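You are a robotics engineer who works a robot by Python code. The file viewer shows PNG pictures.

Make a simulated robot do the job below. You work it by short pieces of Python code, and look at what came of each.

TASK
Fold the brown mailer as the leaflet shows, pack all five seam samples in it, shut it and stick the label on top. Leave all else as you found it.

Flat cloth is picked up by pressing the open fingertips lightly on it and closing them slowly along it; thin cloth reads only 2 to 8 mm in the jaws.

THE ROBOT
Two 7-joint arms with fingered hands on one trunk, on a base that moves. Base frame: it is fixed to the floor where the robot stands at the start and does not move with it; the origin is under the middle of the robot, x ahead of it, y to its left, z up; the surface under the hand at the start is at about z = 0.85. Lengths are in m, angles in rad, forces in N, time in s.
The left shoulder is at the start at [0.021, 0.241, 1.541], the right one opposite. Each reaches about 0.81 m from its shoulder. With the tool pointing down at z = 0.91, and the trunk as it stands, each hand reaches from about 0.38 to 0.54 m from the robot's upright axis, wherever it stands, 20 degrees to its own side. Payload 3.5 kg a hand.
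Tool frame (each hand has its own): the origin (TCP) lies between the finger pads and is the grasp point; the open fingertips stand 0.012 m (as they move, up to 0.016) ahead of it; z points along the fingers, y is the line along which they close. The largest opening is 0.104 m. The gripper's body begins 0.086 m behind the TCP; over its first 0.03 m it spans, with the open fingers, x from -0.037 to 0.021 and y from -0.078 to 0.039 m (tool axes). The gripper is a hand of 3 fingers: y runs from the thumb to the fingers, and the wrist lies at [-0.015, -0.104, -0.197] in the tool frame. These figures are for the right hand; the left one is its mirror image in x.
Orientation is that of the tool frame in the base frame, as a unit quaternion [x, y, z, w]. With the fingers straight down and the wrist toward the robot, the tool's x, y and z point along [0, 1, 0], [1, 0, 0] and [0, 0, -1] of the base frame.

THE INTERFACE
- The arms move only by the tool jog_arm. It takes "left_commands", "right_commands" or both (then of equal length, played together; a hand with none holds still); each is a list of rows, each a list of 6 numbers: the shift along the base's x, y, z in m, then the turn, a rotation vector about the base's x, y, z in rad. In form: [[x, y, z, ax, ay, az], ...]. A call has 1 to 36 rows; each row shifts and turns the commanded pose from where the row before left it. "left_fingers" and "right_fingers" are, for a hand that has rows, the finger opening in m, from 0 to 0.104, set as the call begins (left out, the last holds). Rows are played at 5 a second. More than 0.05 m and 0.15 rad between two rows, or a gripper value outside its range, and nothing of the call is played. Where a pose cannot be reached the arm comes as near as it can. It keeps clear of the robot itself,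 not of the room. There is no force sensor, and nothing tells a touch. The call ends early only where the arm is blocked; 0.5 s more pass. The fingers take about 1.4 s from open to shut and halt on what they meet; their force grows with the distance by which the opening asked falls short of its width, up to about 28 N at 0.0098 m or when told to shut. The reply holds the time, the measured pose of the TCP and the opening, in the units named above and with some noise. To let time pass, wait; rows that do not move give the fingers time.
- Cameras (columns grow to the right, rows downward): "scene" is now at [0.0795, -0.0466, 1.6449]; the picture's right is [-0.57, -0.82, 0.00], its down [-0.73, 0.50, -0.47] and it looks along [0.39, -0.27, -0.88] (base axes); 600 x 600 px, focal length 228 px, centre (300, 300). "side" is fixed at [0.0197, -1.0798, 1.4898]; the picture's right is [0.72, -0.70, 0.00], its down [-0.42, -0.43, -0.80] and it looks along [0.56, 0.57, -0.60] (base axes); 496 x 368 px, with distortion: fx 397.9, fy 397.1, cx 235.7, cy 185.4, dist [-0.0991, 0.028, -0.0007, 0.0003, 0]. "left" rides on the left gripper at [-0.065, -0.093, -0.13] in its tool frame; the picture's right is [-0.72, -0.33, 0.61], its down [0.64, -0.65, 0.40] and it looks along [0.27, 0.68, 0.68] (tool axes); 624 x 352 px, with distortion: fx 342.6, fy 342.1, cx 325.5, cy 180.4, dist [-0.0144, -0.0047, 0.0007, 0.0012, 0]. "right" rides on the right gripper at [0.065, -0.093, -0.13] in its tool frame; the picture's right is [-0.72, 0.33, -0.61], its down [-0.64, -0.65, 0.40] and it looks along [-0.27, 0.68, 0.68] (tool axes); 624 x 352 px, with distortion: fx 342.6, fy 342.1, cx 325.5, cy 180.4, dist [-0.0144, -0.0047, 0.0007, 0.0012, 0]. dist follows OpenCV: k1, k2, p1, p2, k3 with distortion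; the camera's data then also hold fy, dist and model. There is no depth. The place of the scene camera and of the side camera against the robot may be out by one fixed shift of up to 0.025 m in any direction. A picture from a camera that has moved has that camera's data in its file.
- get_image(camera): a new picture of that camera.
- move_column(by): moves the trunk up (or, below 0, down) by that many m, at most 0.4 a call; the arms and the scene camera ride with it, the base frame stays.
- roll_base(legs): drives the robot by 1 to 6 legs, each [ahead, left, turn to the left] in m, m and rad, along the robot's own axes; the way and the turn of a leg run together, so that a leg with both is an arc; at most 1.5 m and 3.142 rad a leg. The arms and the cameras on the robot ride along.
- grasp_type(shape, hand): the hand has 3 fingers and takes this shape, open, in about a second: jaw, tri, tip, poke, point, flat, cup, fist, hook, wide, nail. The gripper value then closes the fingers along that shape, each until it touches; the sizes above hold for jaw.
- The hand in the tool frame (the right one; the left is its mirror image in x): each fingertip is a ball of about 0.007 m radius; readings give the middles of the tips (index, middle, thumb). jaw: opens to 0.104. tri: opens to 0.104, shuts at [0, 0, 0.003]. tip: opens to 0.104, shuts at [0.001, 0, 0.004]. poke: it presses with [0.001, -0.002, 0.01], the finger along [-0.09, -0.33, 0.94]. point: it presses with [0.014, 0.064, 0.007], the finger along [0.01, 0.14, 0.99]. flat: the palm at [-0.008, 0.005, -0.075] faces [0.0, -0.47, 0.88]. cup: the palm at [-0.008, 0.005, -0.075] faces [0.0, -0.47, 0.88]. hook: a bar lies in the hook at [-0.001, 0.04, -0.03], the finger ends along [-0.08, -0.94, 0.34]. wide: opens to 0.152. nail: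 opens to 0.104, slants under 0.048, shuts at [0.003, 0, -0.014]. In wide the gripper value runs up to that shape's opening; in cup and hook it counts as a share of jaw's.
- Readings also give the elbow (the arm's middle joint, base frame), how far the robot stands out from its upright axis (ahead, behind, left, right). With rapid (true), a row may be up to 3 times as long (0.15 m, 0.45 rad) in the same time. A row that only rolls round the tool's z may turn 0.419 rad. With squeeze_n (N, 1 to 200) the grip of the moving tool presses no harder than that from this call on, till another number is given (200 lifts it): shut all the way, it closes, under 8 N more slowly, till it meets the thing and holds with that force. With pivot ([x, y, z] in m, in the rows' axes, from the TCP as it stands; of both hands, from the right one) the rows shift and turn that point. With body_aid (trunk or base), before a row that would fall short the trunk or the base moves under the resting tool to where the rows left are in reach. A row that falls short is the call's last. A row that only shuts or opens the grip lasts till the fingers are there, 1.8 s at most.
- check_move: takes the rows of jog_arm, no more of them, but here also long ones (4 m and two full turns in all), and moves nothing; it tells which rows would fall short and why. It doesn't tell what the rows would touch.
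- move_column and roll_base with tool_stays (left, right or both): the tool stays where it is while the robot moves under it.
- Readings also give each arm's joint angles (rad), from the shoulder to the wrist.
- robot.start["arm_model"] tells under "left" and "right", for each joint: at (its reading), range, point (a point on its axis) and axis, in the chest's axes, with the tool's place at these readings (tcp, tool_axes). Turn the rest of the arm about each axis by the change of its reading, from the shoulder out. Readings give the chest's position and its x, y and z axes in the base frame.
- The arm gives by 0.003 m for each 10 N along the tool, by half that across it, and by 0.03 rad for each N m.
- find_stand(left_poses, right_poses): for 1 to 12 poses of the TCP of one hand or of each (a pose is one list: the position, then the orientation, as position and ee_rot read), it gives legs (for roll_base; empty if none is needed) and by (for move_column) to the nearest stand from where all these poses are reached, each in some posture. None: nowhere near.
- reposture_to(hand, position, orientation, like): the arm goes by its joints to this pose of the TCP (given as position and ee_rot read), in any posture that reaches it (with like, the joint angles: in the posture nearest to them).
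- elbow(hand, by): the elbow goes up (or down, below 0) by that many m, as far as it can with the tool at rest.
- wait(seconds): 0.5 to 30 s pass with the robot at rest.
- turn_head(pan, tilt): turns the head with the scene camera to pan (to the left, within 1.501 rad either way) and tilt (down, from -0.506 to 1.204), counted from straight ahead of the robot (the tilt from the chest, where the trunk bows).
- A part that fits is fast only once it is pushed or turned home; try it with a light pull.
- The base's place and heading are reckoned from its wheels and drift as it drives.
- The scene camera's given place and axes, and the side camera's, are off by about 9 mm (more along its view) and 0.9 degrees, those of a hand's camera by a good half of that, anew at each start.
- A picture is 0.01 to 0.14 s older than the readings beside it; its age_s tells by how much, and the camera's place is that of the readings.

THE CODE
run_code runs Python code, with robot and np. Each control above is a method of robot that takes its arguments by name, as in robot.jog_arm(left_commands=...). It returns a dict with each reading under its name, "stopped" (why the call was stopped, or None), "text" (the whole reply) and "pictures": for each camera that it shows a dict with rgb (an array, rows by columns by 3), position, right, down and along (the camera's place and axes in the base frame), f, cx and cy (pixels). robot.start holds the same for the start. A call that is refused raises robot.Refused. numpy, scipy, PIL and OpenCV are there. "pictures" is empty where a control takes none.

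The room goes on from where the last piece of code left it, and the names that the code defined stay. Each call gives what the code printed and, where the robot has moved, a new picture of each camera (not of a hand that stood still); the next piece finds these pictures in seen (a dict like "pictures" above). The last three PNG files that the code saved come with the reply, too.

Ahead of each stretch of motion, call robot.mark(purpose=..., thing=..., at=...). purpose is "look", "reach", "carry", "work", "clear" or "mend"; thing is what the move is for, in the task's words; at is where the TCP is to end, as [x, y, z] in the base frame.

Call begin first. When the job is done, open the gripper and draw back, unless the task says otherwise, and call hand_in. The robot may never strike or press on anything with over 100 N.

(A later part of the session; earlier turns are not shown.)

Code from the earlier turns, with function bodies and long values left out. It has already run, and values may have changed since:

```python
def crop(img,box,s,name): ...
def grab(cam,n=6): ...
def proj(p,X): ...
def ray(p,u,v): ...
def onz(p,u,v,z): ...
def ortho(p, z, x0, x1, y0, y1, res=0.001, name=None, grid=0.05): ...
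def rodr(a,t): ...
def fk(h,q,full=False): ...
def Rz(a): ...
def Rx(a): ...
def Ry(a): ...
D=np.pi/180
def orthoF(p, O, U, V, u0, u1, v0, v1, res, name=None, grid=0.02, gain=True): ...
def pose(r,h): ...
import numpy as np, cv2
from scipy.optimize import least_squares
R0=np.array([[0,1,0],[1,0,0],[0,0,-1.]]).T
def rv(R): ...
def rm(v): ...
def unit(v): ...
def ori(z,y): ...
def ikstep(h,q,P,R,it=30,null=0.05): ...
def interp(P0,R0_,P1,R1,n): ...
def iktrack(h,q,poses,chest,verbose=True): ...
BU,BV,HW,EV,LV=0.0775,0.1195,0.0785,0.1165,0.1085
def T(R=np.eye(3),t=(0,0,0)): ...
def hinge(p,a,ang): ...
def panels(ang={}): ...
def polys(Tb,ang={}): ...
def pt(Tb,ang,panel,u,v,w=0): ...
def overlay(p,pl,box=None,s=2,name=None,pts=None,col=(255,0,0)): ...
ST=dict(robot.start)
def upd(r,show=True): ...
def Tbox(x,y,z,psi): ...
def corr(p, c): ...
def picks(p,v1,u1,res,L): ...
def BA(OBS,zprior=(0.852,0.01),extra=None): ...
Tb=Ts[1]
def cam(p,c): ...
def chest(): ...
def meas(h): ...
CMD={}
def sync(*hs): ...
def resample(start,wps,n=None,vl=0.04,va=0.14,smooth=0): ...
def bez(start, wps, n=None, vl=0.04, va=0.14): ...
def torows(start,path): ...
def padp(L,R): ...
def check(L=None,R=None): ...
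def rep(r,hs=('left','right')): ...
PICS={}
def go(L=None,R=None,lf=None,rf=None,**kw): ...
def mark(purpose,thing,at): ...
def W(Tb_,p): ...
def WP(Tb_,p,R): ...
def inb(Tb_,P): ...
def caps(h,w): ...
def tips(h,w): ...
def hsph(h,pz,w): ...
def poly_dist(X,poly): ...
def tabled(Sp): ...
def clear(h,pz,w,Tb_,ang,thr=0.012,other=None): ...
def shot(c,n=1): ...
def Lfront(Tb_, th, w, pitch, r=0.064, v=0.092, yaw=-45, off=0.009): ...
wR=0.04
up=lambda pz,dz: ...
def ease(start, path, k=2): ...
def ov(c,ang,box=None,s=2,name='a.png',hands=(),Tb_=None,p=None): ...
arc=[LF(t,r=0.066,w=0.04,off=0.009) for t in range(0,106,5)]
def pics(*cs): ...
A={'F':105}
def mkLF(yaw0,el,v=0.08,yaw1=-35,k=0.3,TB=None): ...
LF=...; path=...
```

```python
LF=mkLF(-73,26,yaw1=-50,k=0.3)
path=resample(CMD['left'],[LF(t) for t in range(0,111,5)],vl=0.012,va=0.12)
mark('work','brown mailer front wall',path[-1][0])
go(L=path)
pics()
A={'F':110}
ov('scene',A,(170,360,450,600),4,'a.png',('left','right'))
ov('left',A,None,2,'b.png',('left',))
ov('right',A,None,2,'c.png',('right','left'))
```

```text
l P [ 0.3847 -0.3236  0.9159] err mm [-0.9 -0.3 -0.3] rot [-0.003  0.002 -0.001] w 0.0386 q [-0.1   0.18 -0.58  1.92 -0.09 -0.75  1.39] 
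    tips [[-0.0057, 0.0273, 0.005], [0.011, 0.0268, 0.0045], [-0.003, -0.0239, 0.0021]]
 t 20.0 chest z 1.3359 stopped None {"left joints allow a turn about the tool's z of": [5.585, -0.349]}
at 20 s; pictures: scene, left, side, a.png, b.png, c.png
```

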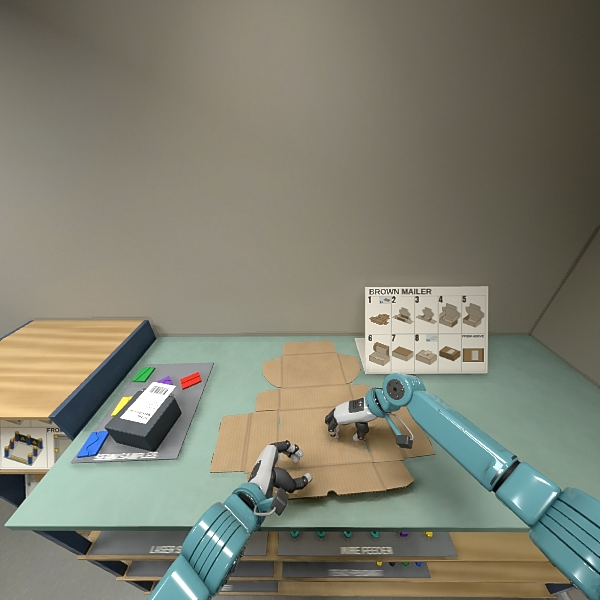

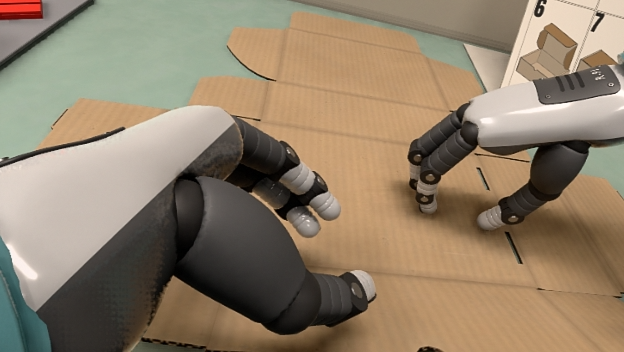

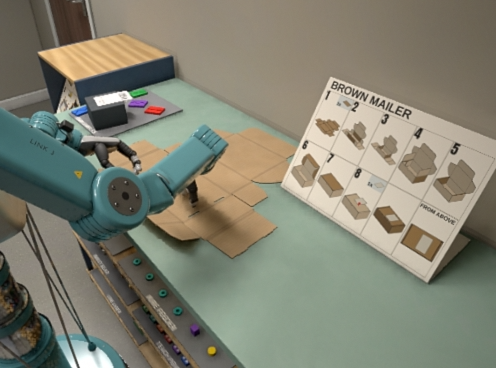

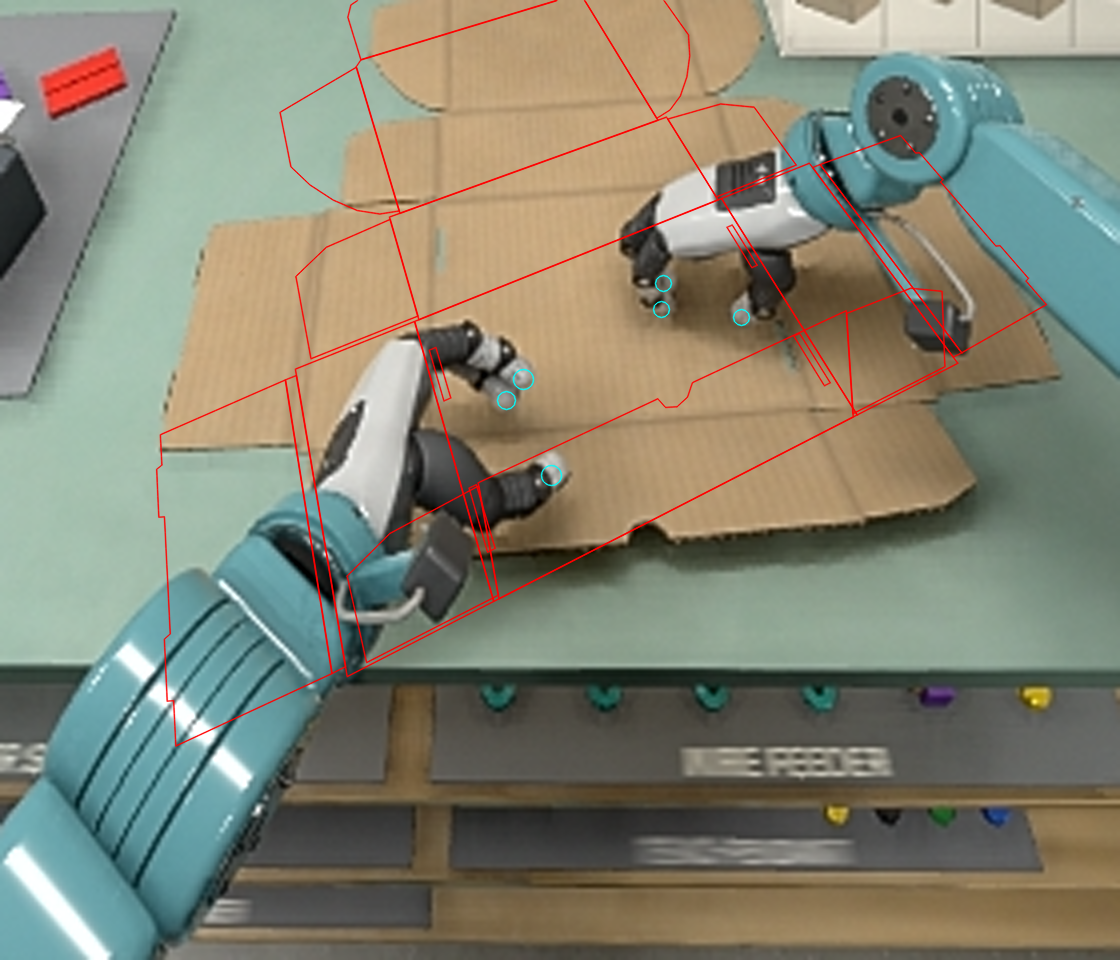

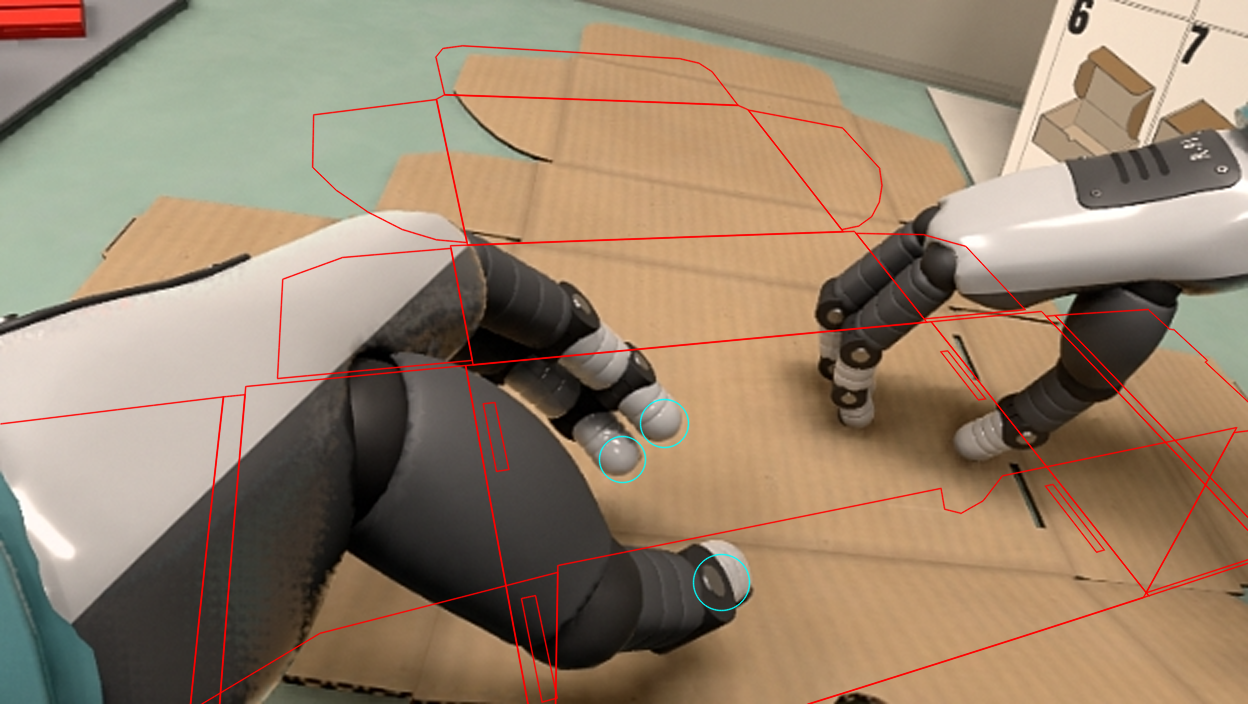

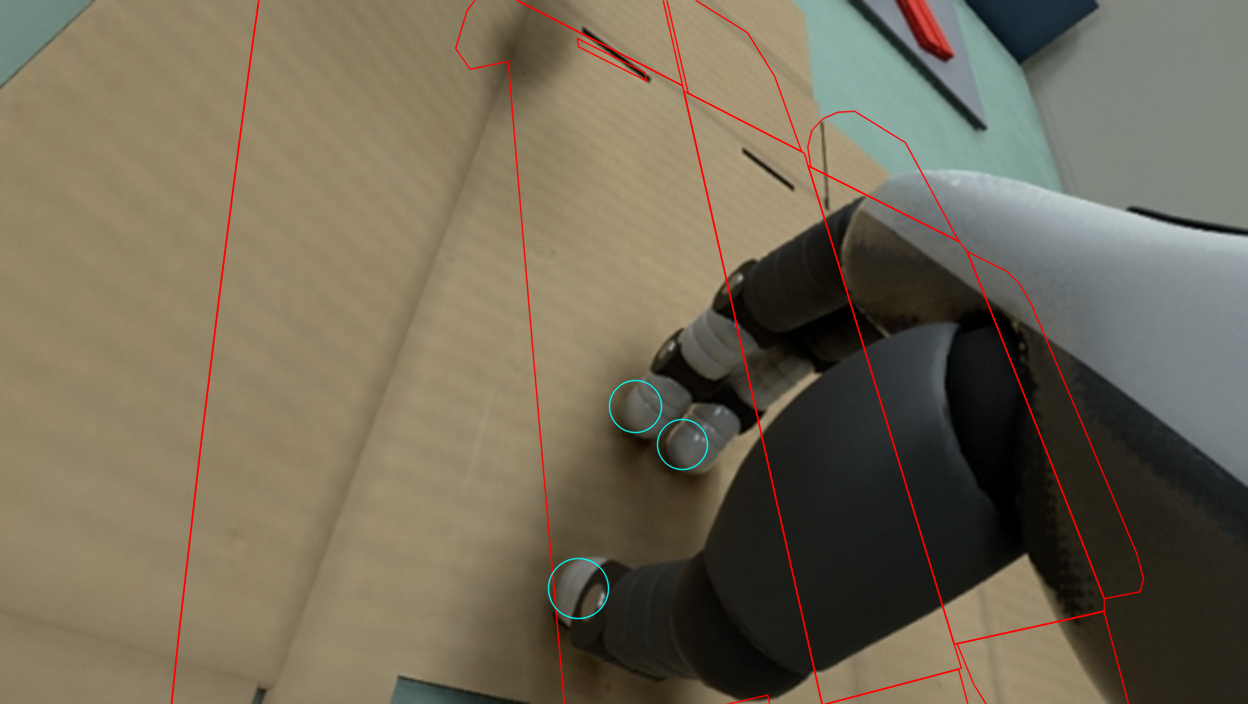

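```python
def fit(obs,Tb0,ang0,free=(),pose_free=True,tilt=False,verbose=True):
    # obs: list of (picture(calibrated), (px,py), panel, (u,v)) ; or line: (pic,(px,py),panel,((u,v),(u,v)))
    psi0=np.arctan2(Tb0[1,0],Tb0[0,0])
    def unpack(x):
        Tn=Tb0.copy()
        if pose_free: Tn[:3,:3]=rm([x[4]*tilt,x[5]*tilt,x[2]])@Tb0[:3,:3];Tn[:3,3]=Tb0[:3,3]+[x[0],x[1],x[3]*tilt]
        a=dict(ang0); a.update({k:x[6+i] for i,k in enumerate(free)})
        return Tn,a
    def res(x):
        Tn,a=unpack(x);Pn=panels(a);r=[]
        for p,px,pan,uv in obs:
            M=Tn@Pn[pan][0]; uv=np.array(uv,float)
            if uv.ndim==1: r+=list(proj(p,(M@np.r_[uv,0,1])[:3])-px)
            else:
                A_,B_=[(M@np.r_[q,0,1])[:3]-p['position'] for q in uv]; n=unit(np.cross(A_,B_)); r+=[p['f']*(ray(p,*px)@n),0]
        return np.r_[r,x[:6]*0.1,(x[6:]-[ang0.get(k,0) for k in free])*0.002]
    s=least_squares(res,np.r_[np.zeros(6),[ang0.get(k,0) for k in free]],x_scale=np.r_[[0.01]*6,[1]*len(free)])
    Tn,a=unpack(s.x)
    if verbose: print('pos',Tn[:3,3].round(4),'yaw %.1f'%(np.arctan2(Tn[1,0],Tn[0,0])/D),'tilt',Tn[:3,2].round(3),{k:round(float(a[k]),1) for k in free},'res',np.hypot(*s.fun[:2*len(obs)].reshape(-1,2).T).round(1))
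    return Tn,a
def zp(X,Y,box,s): return np.array([box[0]+(X+0.5)/s-0.5,box[1]+(Y+0.5)/s-0.5])
ps=cam(PICS['scene'],'scene');pl=cam(PICS['left'],'left');pr_=cam(PICS['right'],'right')
bs=(170,360);b0=(0,0)
obs=[(ps,zp(161,449,bs,4),'iL',(-0.071,0.282)),(ps,zp(213,226,bs,4),'iL',(0.071,0.282)),(ps,zp(1060,378,bs,4),'iR',(-0.071,-0.282)),(ps,zp(445,110,bs,4),'B',(0.156,0.1085)),
(ps,zp(975,483,bs,4),'eFR',(-0.1375,-0.1885)),(ps,zp(865,522,bs,4),'F',(-0.156,-0.1165)),(ps,zp(652,540,bs,4),'F',(-0.156,0)),
(pl,zp(1075,578,b0,2),'base',(-0.0775,-0.1165)),(pl,zp(552,160,b0,2),'B',(0.157,0.1085)),(pl,zp(1028,495,b0,2),'base',(-0.0405,-0.113)),(pr_,zp(616,52,b0,2),'base',(-0.0405,0.113)),(pr_,zp(768,168,b0,2),'base',(0.0405,0.113)),(pr_,zp(262,688,b0,2),'base',(-0.0775,-0.1165))]
Tb,A=fit(obs,Tbox(0.47,-0.385,0.8525,-3*D),{'F':15},['F'])
ov('scene',A,(190,320,470,540),4,'a.png',('left','right'))
ov('left',A,None,2,'b.png',('left','right'))
ov('side',A,(80,100,320,280),5,'c.png')
print(ST['right_fingertips'],ST['right_position'],ST['right_ee_rot'])
```

```text
pos [ 0.4881 -0.3838  0.8525] yaw -0.7 tilt [0. 0. 1.] {'F': 27.9} res [1.4 1.2 0.2 0.7 0.5 0.7 1.5 1.4 2.  2.6 2.9 2.7 2.1]
[[0.0062, 0.0261, 0.0033], [-0.0111, 0.0262, 0.0027], [0.0002, -0.0261, 0.0016]] [0.47, -0.4469, 0.8637] [0.157, 0.988, 0.0, 0.0]
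at 20 s; pictures: a.png, b.png, c.png
```

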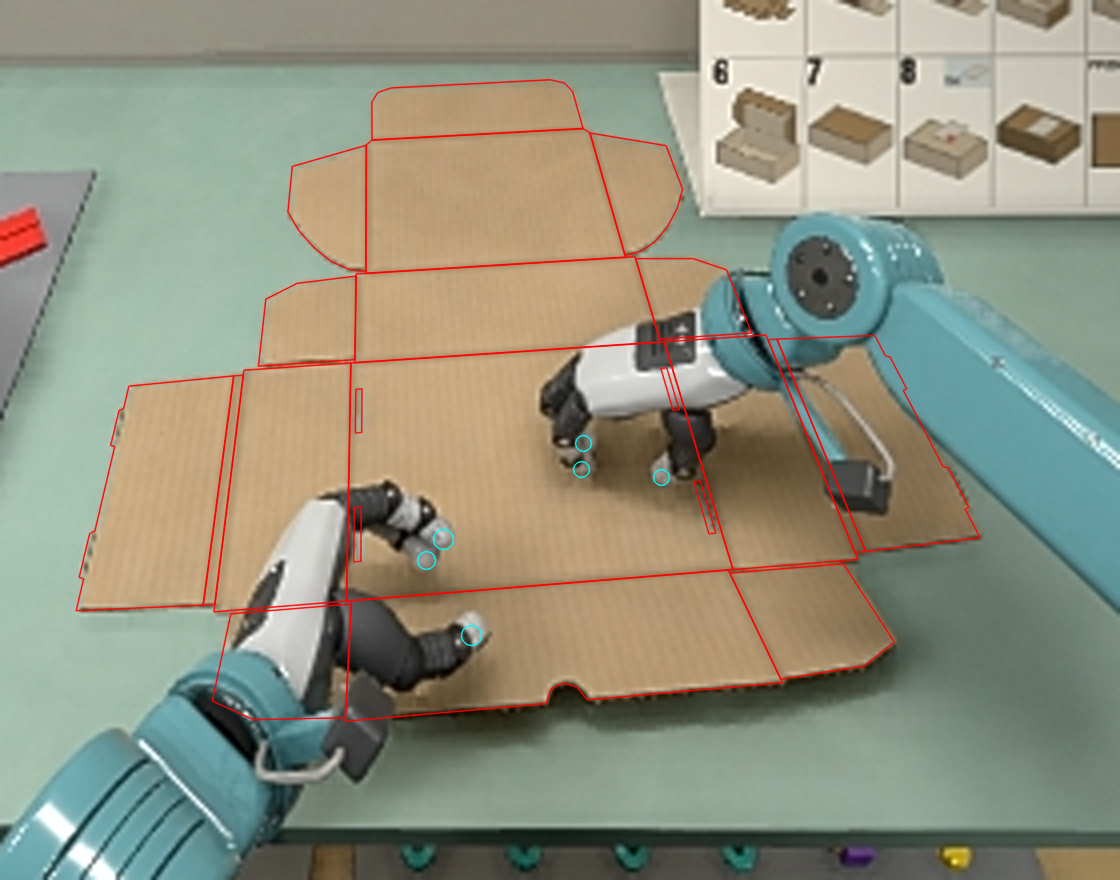

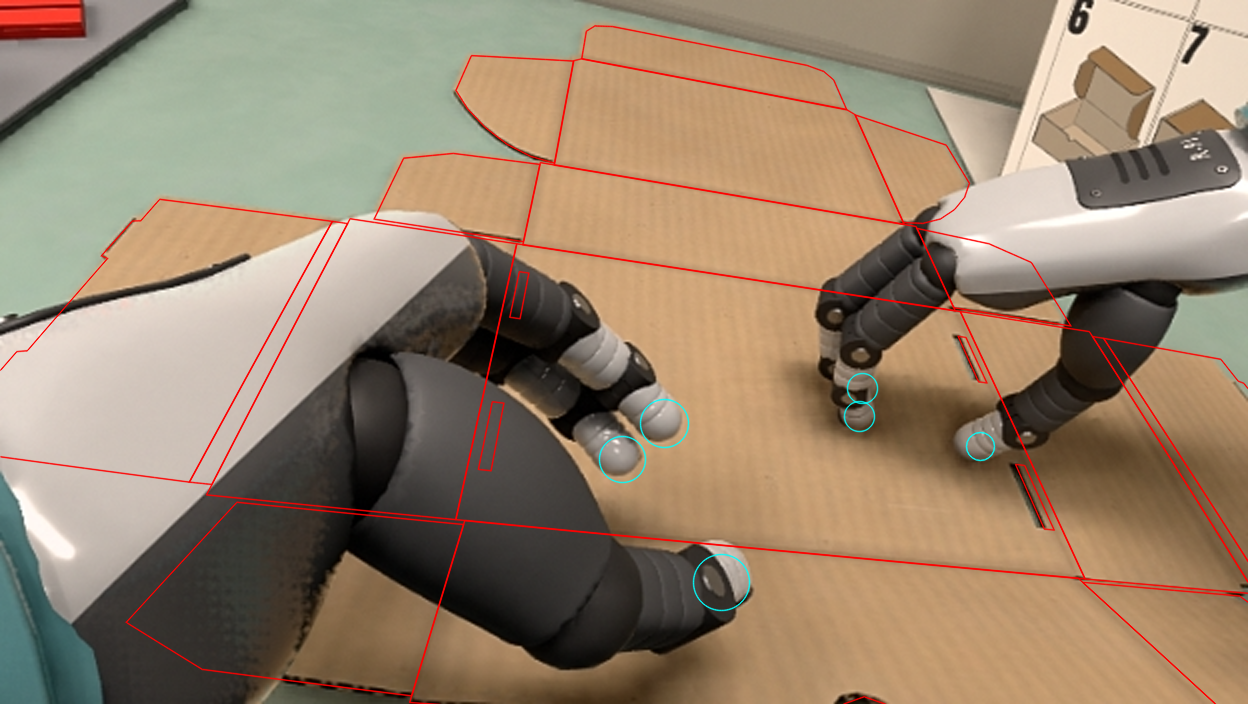

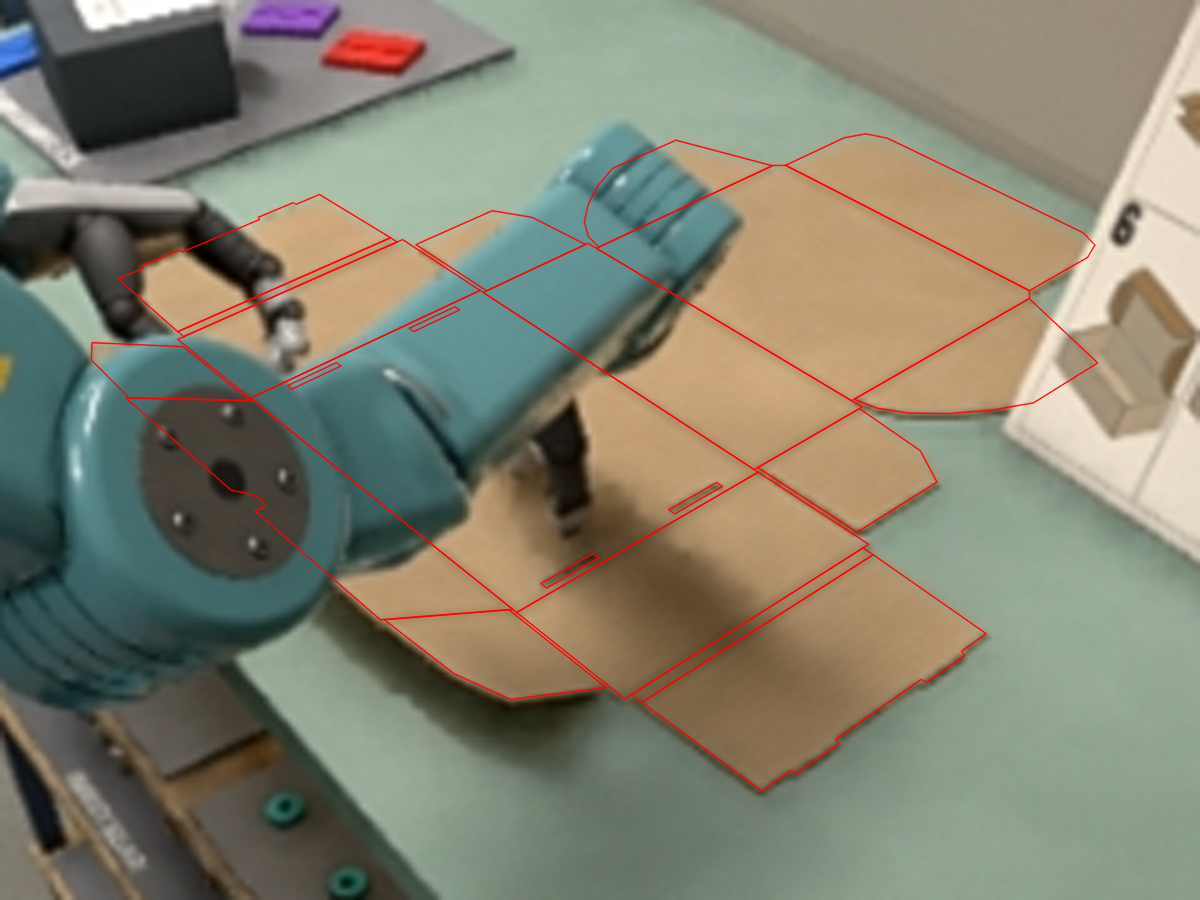

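```python
P_,R_=meas('right')
im=orthoF(pl,P_,-R_[:,2],R_[:,1],-0.03,0.15,-0.12,0.09,0.00025,'a.png',grid=0.01)
P_,R_=meas('left')
crop(PICS['scene']['rgb'],(230,425,330,525),10,'b.png')
Sp=hsph('right',meas('right'),0.04)
overlay(pl,None,(380,70,624,250),5,'c.png',Sp[::2])
```

```text
at 20 s; pictures: a.png, b.png, c.png
```

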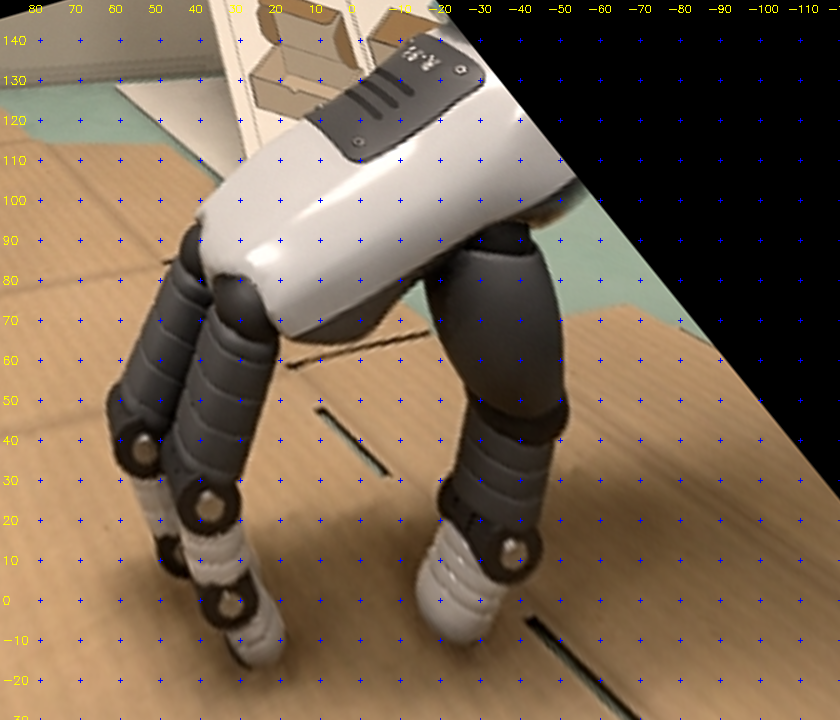

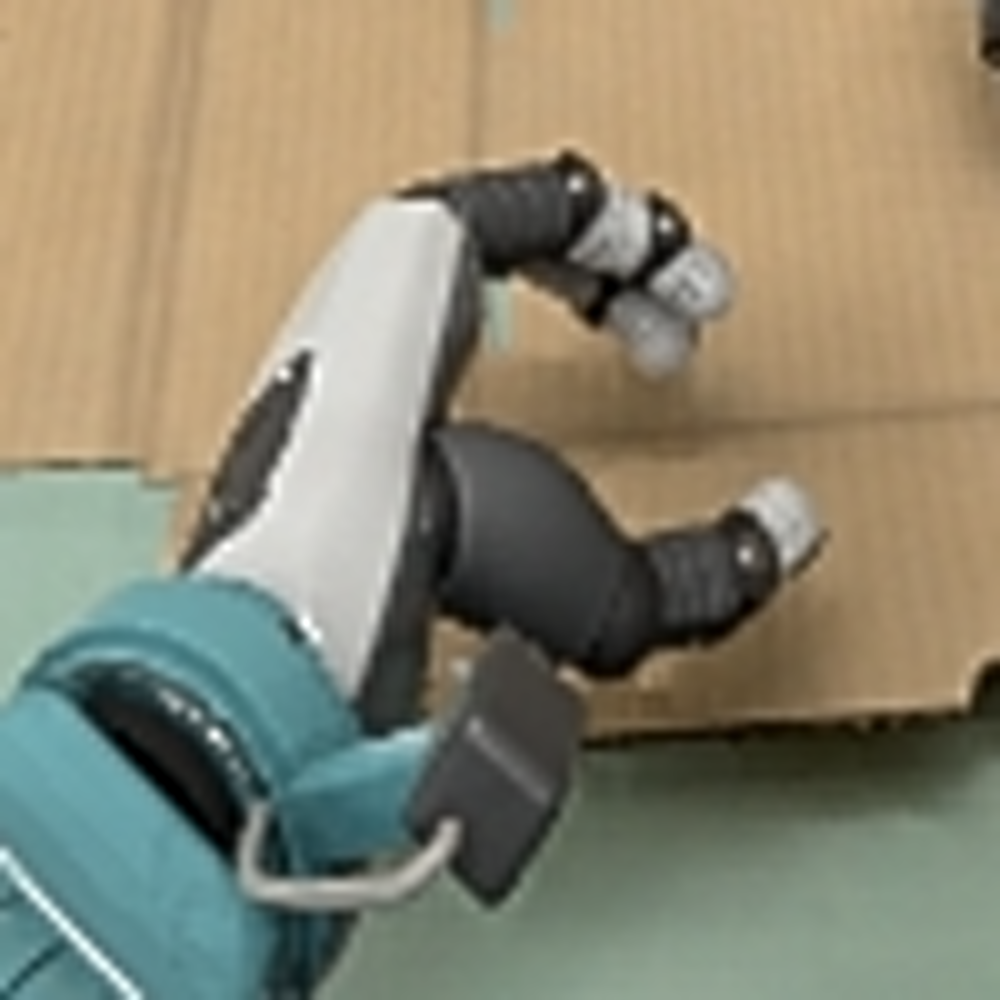

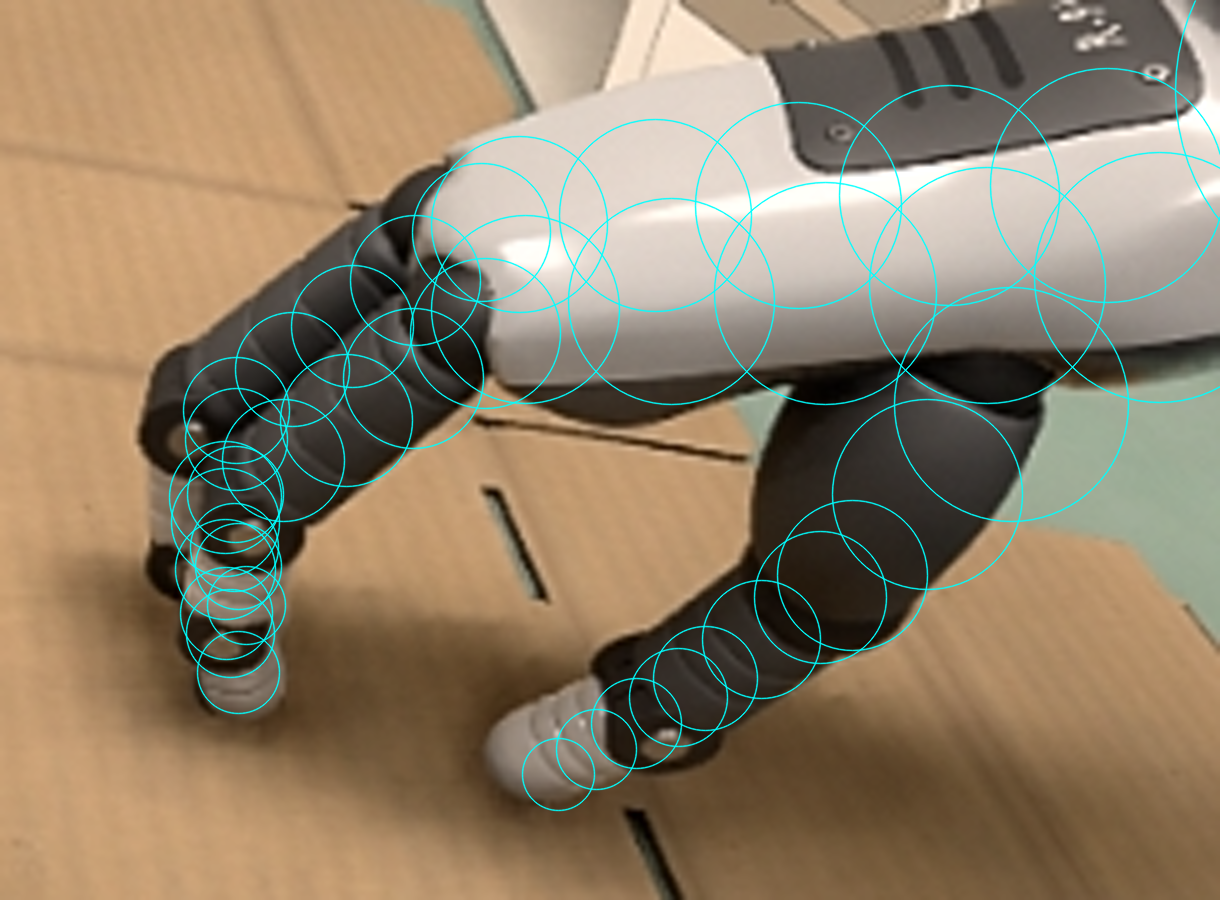

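```python
def caps(h,w):
    f=w/0.104; mix=lambda a,m,b: np.array([np.interp(f,[0,0.385,1],[a[i],m[i],b[i]]) for i in range(2)])
    C=[]
    for x0,x1,dy in((0.014,0.006,0),(-0.011,-0.011,0.007)):
        mcp=np.array([x0,0.028+dy/2,-0.079]);pip=np.r_[(x0*.6+x1*.4),mix((0.030+dy,-0.031),(0.043+dy,-0.033),(0.056+dy,-0.04))];dip=np.r_[x1,mix((0.018+dy*.6,-0.008),(0.035+dy*.6,-0.009),(0.061+dy*.5,-0.012))];tip=np.r_[x1,mix((0.007,0.004),(0.027,0.0048),(0.059,0.0035))]
        C+=[(mcp,pip,0.0105,0.009),(pip,dip,0.009,0.008),(dip,tip,0.008,0.007)]
    b=np.r_[0.004,mix((-0.031,-0.07),(-0.035,-0.07),(-0.04,-0.072))];mp=np.r_[0.002,mix((-0.031,-0.045),(-0.04,-0.048),(-0.047,-0.052))];ip=np.r_[0,mix((-0.019,-0.012),(-0.037,-0.013),(-0.057,-0.018))];tip=np.r_[0,mix((-0.0085,0.003),(-0.028,0.003),(-0.06,0.002))]
    C+=[(np.array([0.004,-0.036,-0.09]),b,0.014,0.017),(b,mp,0.017,0.012),(mp,ip,0.011,0.0095),(ip,tip,0.009,0.008)]
    for x in(0.009,-0.013): C.append((np.array([x,-0.045,-0.118]),np.array([x,0.022,-0.085]),0.02,0.015))
    wr=np.array([-0.015,-0.104,-0.197]);fl=wr+0.07*np.array([0,0.602,0.799])
    C+=[(fl,fl+0.008*np.array([0,0.602,0.799]),0.036,0.036),(wr,fl,0.055,0.036),(np.array([0.07,-0.099,-0.137]),fl,0.022,0.012)]
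    out=[]
    for a,b,r0,r1 in C:
        n=max(2,int(np.linalg.norm(b-a)/(0.6*min(r0,r1)))+1)
        for t in np.linspace(0,1,n): out.append(np.r_[a+(b-a)*t,r0+(r1-r0)*t])
    out=np.array(out)
    if h=='left': out[:,0]*=-1
    return out
def LP(th,r=0.062,v=0.08,n=-0.001,yaw=-45,dl=12,lag=0,TB=None):
    Rw=ori(Rz(yaw*D)@Ry(dl*D)@[1,0,0],[0,0,1])
    R=Ry((th-lag)*D)@Rw
    return WP(Tb if TB is None else TB,pt(np.eye(4),{'F':th},'F',-BU-r,v,n)-R@[0,0,0.003],R)
Rhold=WP(Tb,[-0.005,-0.042,0.0115],Rz(88*D)@R0); wR=0.09
ins=LP(28,n=0.006); preL=LP(28,n=0.006,r=0.062+0.035)
pathL=bez(CMD['left'],[(CMD['left'][0]+[-0.04,0.01,0.03],CMD['left'][1]),(preL[0]+[-0.035,0.01,0.05],preL[1]),(preL[0]+[-0.02,0.005,0.01],preL[1]),preL],vl=0.025)
pathR=bez(CMD['right'],[up(CMD['right'],0.022),up(Rhold,0.016),up(Rhold,0.001)],n=len(pathL))
arc=[LP(t,lag=max(0,t-90)*0.4) for t in range(35,121,5)]
check(L=pathL+[ins]+arc,R=pathR)
for pz in pathL+[ins]: print('  ',pz[0].round(3),clear('left',pz,0.026,Tb,A,thr=0.015))
for t in (34,60,90,110,120): print('  ',t,clear('left',LP(t,lag=max(0,t-90)*0.4),0.002,Tb,{'F':t},other=hsph('right',Rhold,wR)),clear('right',Rhold,wR,Tb,{'F':t}))
```

```text
check(28 rows/1): every row is in reach
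   [ 0.365 -0.317  0.929] {}
   [ 0.351 -0.313  0.935] {}
   [ 0.34  -0.309  0.938] {}
   [ 0.331 -0.305  0.939] {}
   [ 0.323 -0.302  0.939] {}
   [ 0.317 -0.299  0.937] {}
   [ 0.313 -0.297  0.932] {}
   [ 0.312 -0.296  0.922] {}
   [ 0.327 -0.3    0.905] {}
   [ 0.358 -0.3    0.888] {'F': '6(y-21,z2)', 'table': '10(y-30,z-12)'}
   34 {'F': '0(y7,z4)'} {'base': '0(y51,z3)', 'table': '3(y51,z3)'}
   60 {'F': '0(y7,z4)'} {'base': '0(y51,z3)', 'table': '3(y51,z3)'}
   90 {'F': '0(y7,z4)'} {'base': '0(y51,z3)', 'table': '3(y51,z3)'}
   110 {'F': '0(y7,z4)'} {'base': '0(y51,z3)', 'table': '3(y51,z3)'}
   120 {'F': '-1(y7,z4)'} {'base': '0(y51,z3)', 'table': '3(y51,z3)'}
at 20 s; pictures: scene, side
```

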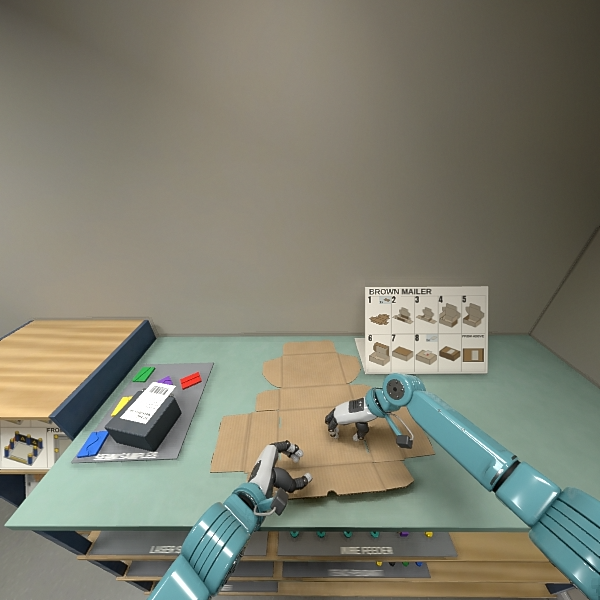

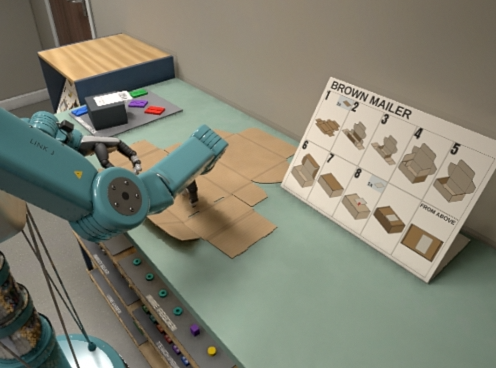

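```python
mark('mend','brown mailer front wall',preL[0])
go(L=ease(CMD['left'],pathL,1),R=ease(CMD['right'],pathR,1),lf=0.028,rf=wR)
pics()
ov('scene',A,(190,360,470,560),4,'a.png',('left','right'))
ov('left',A,None,2,'b.png',('left','right'))
ov('right',A,None,2,'c.png',('left','right'))
```

```text
l P [ 0.3258 -0.2999  0.9043] err mm [-1.4 -0.1 -0.6] rot [0.    0.002 0.002] w 0.0300 q [-0.39  0.06 -0.28  1.62 -0.73  0.57  0.94] 
    tips [[-0.0059, 0.0218, 0.0043], [0.0103, 0.0222, 0.0039], [0.0003, -0.0216, 0.0023]]
 r P [ 0.482  -0.4262  0.8636] err mm [-0.6 -0.5 -1.4] rot [0.002 0.002 0.001] w 0.0882 q [ 0.81  0.22 -0.78  0.85  1.3  -1.21 -1.38] 
    tips [[0.006, 0.052, 0.0045], [-0.0116, 0.0525, 0.0045], [0.0005, -0.0535, 0.003]]
 t 22.5 chest z 1.3355 stopped None {"left joints allow a turn about the tool's z of": [3.665, -0.349], "right joints allow a turn about the tool's z of": [2.094, -0.175]}
at 22 s; pictures: scene, right, left, side, a.png, b.png, c.png
```

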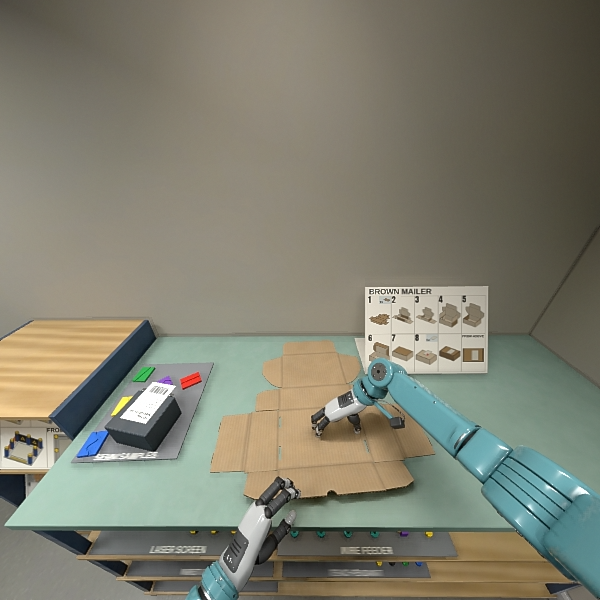

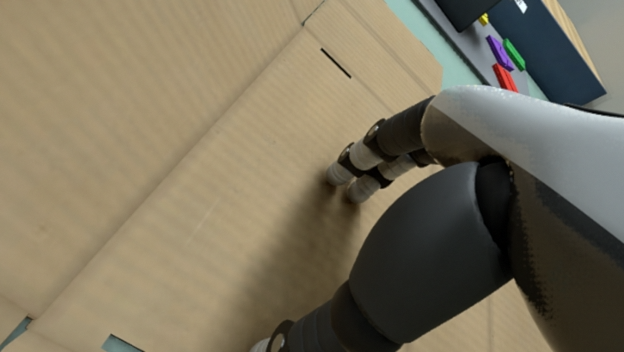

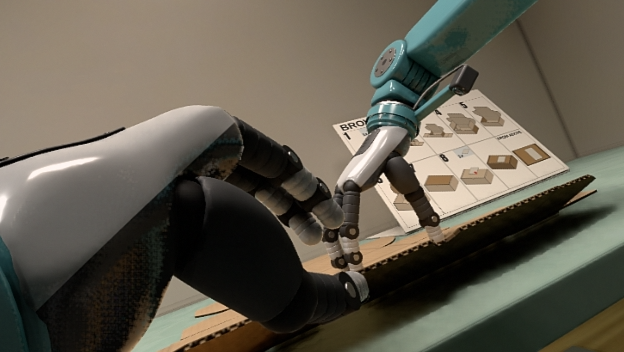

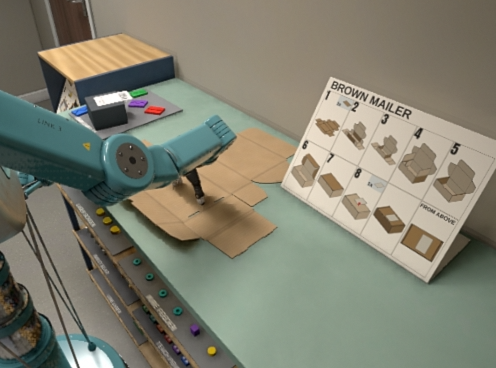

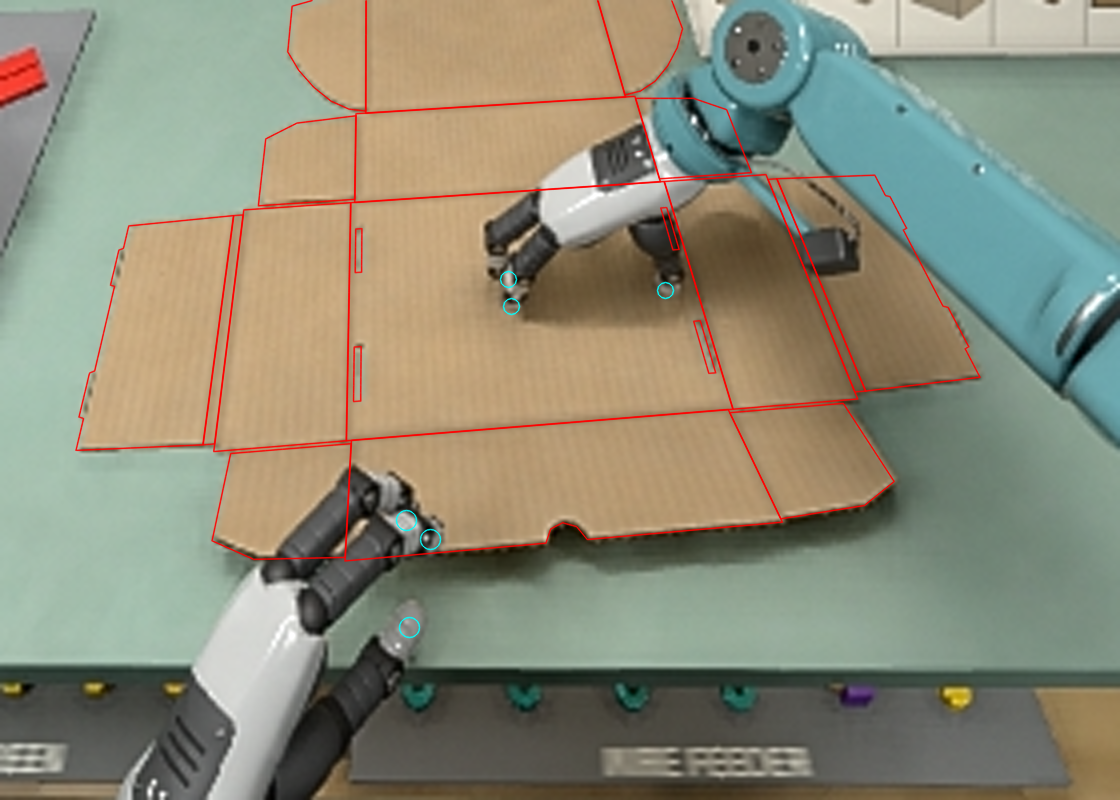

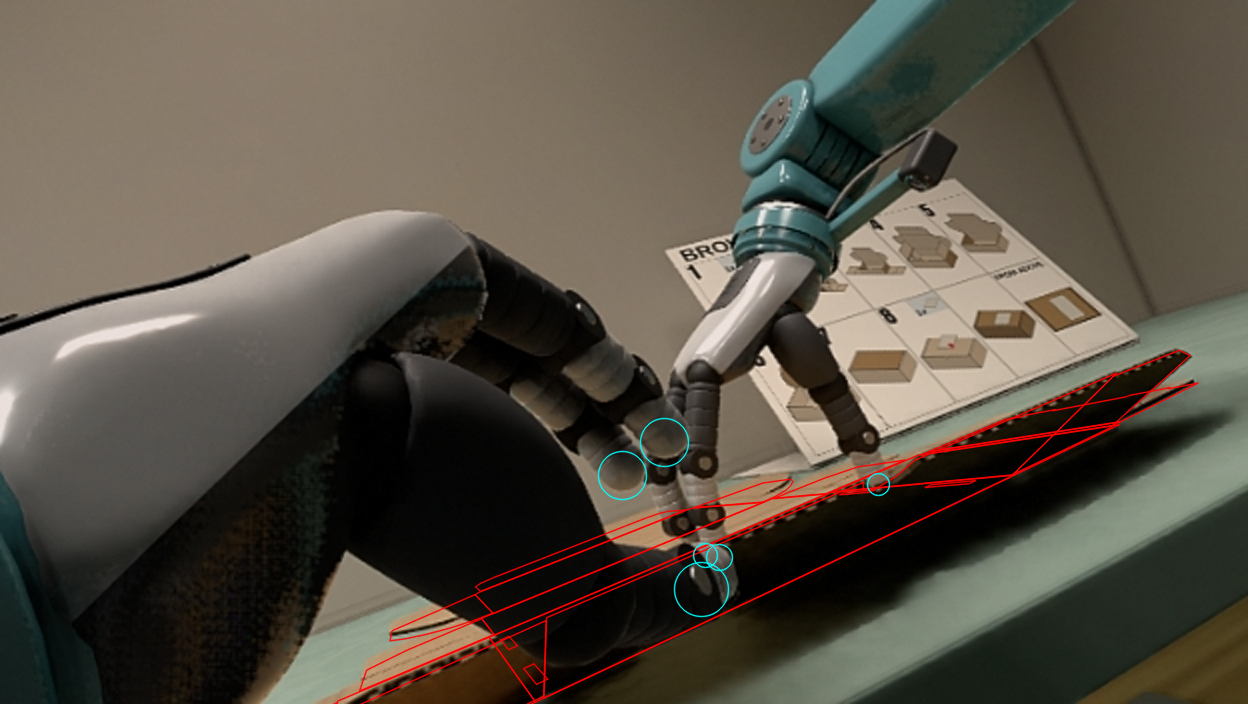

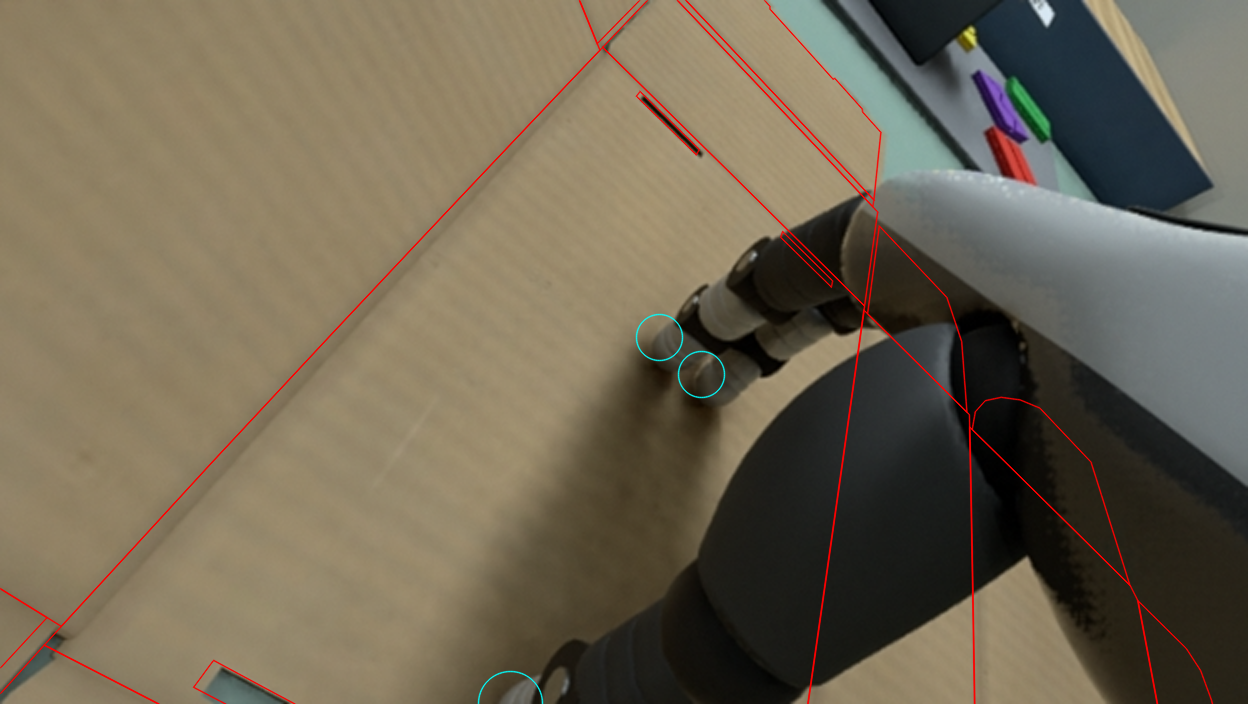

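```python
ins=LP(28,n=0.0035,r=0.060)
mark('mend','brown mailer front wall',ins[0])
go(L=resample(CMD['left'],[LP(28,n=0.0035,r=0.09),ins],n=4),R=resample(CMD['right'],[up(CMD['right'],-0.008)],n=4))
pics('scene','left')
ov('scene',A,(190,360,470,560),4,'a.png',('left','right'))
ov('left',A,None,2,'b.png',('left',))
```

```text
l P [ 0.3577 -0.2986  0.8857] err mm [-1.   1.6  0.4] rot [-0.002  0.001 -0.   ] w 0.0300 q [-0.27  0.04 -0.26  1.46 -0.7   0.61  0.93] 
    tips [[-0.0059, 0.0218, 0.0043], [0.0103, 0.0222, 0.0039], [0.0003, -0.0216, 0.0023]]
 r P [ 0.4836 -0.4245  0.8632] err mm [1.  1.2 6.2] rot [ 0.018 -0.006  0.005] w 0.0872 q [ 0.81  0.21 -0.77  0.83  1.31 -1.2  -1.41] 
    tips [[0.006, 0.052, 0.0045], [-0.0097, 0.0511, 0.0045], [-0.0003, -0.0542, 0.0031]]
 t 23.8 chest z 1.3358 stopped None {"left joints allow a turn about the tool's z of": [3.84, -0.175], "right joints allow a turn about the tool's z of": [2.094, -0.175]}
at 24 s; pictures: scene, left, side, a.png, b.png
```

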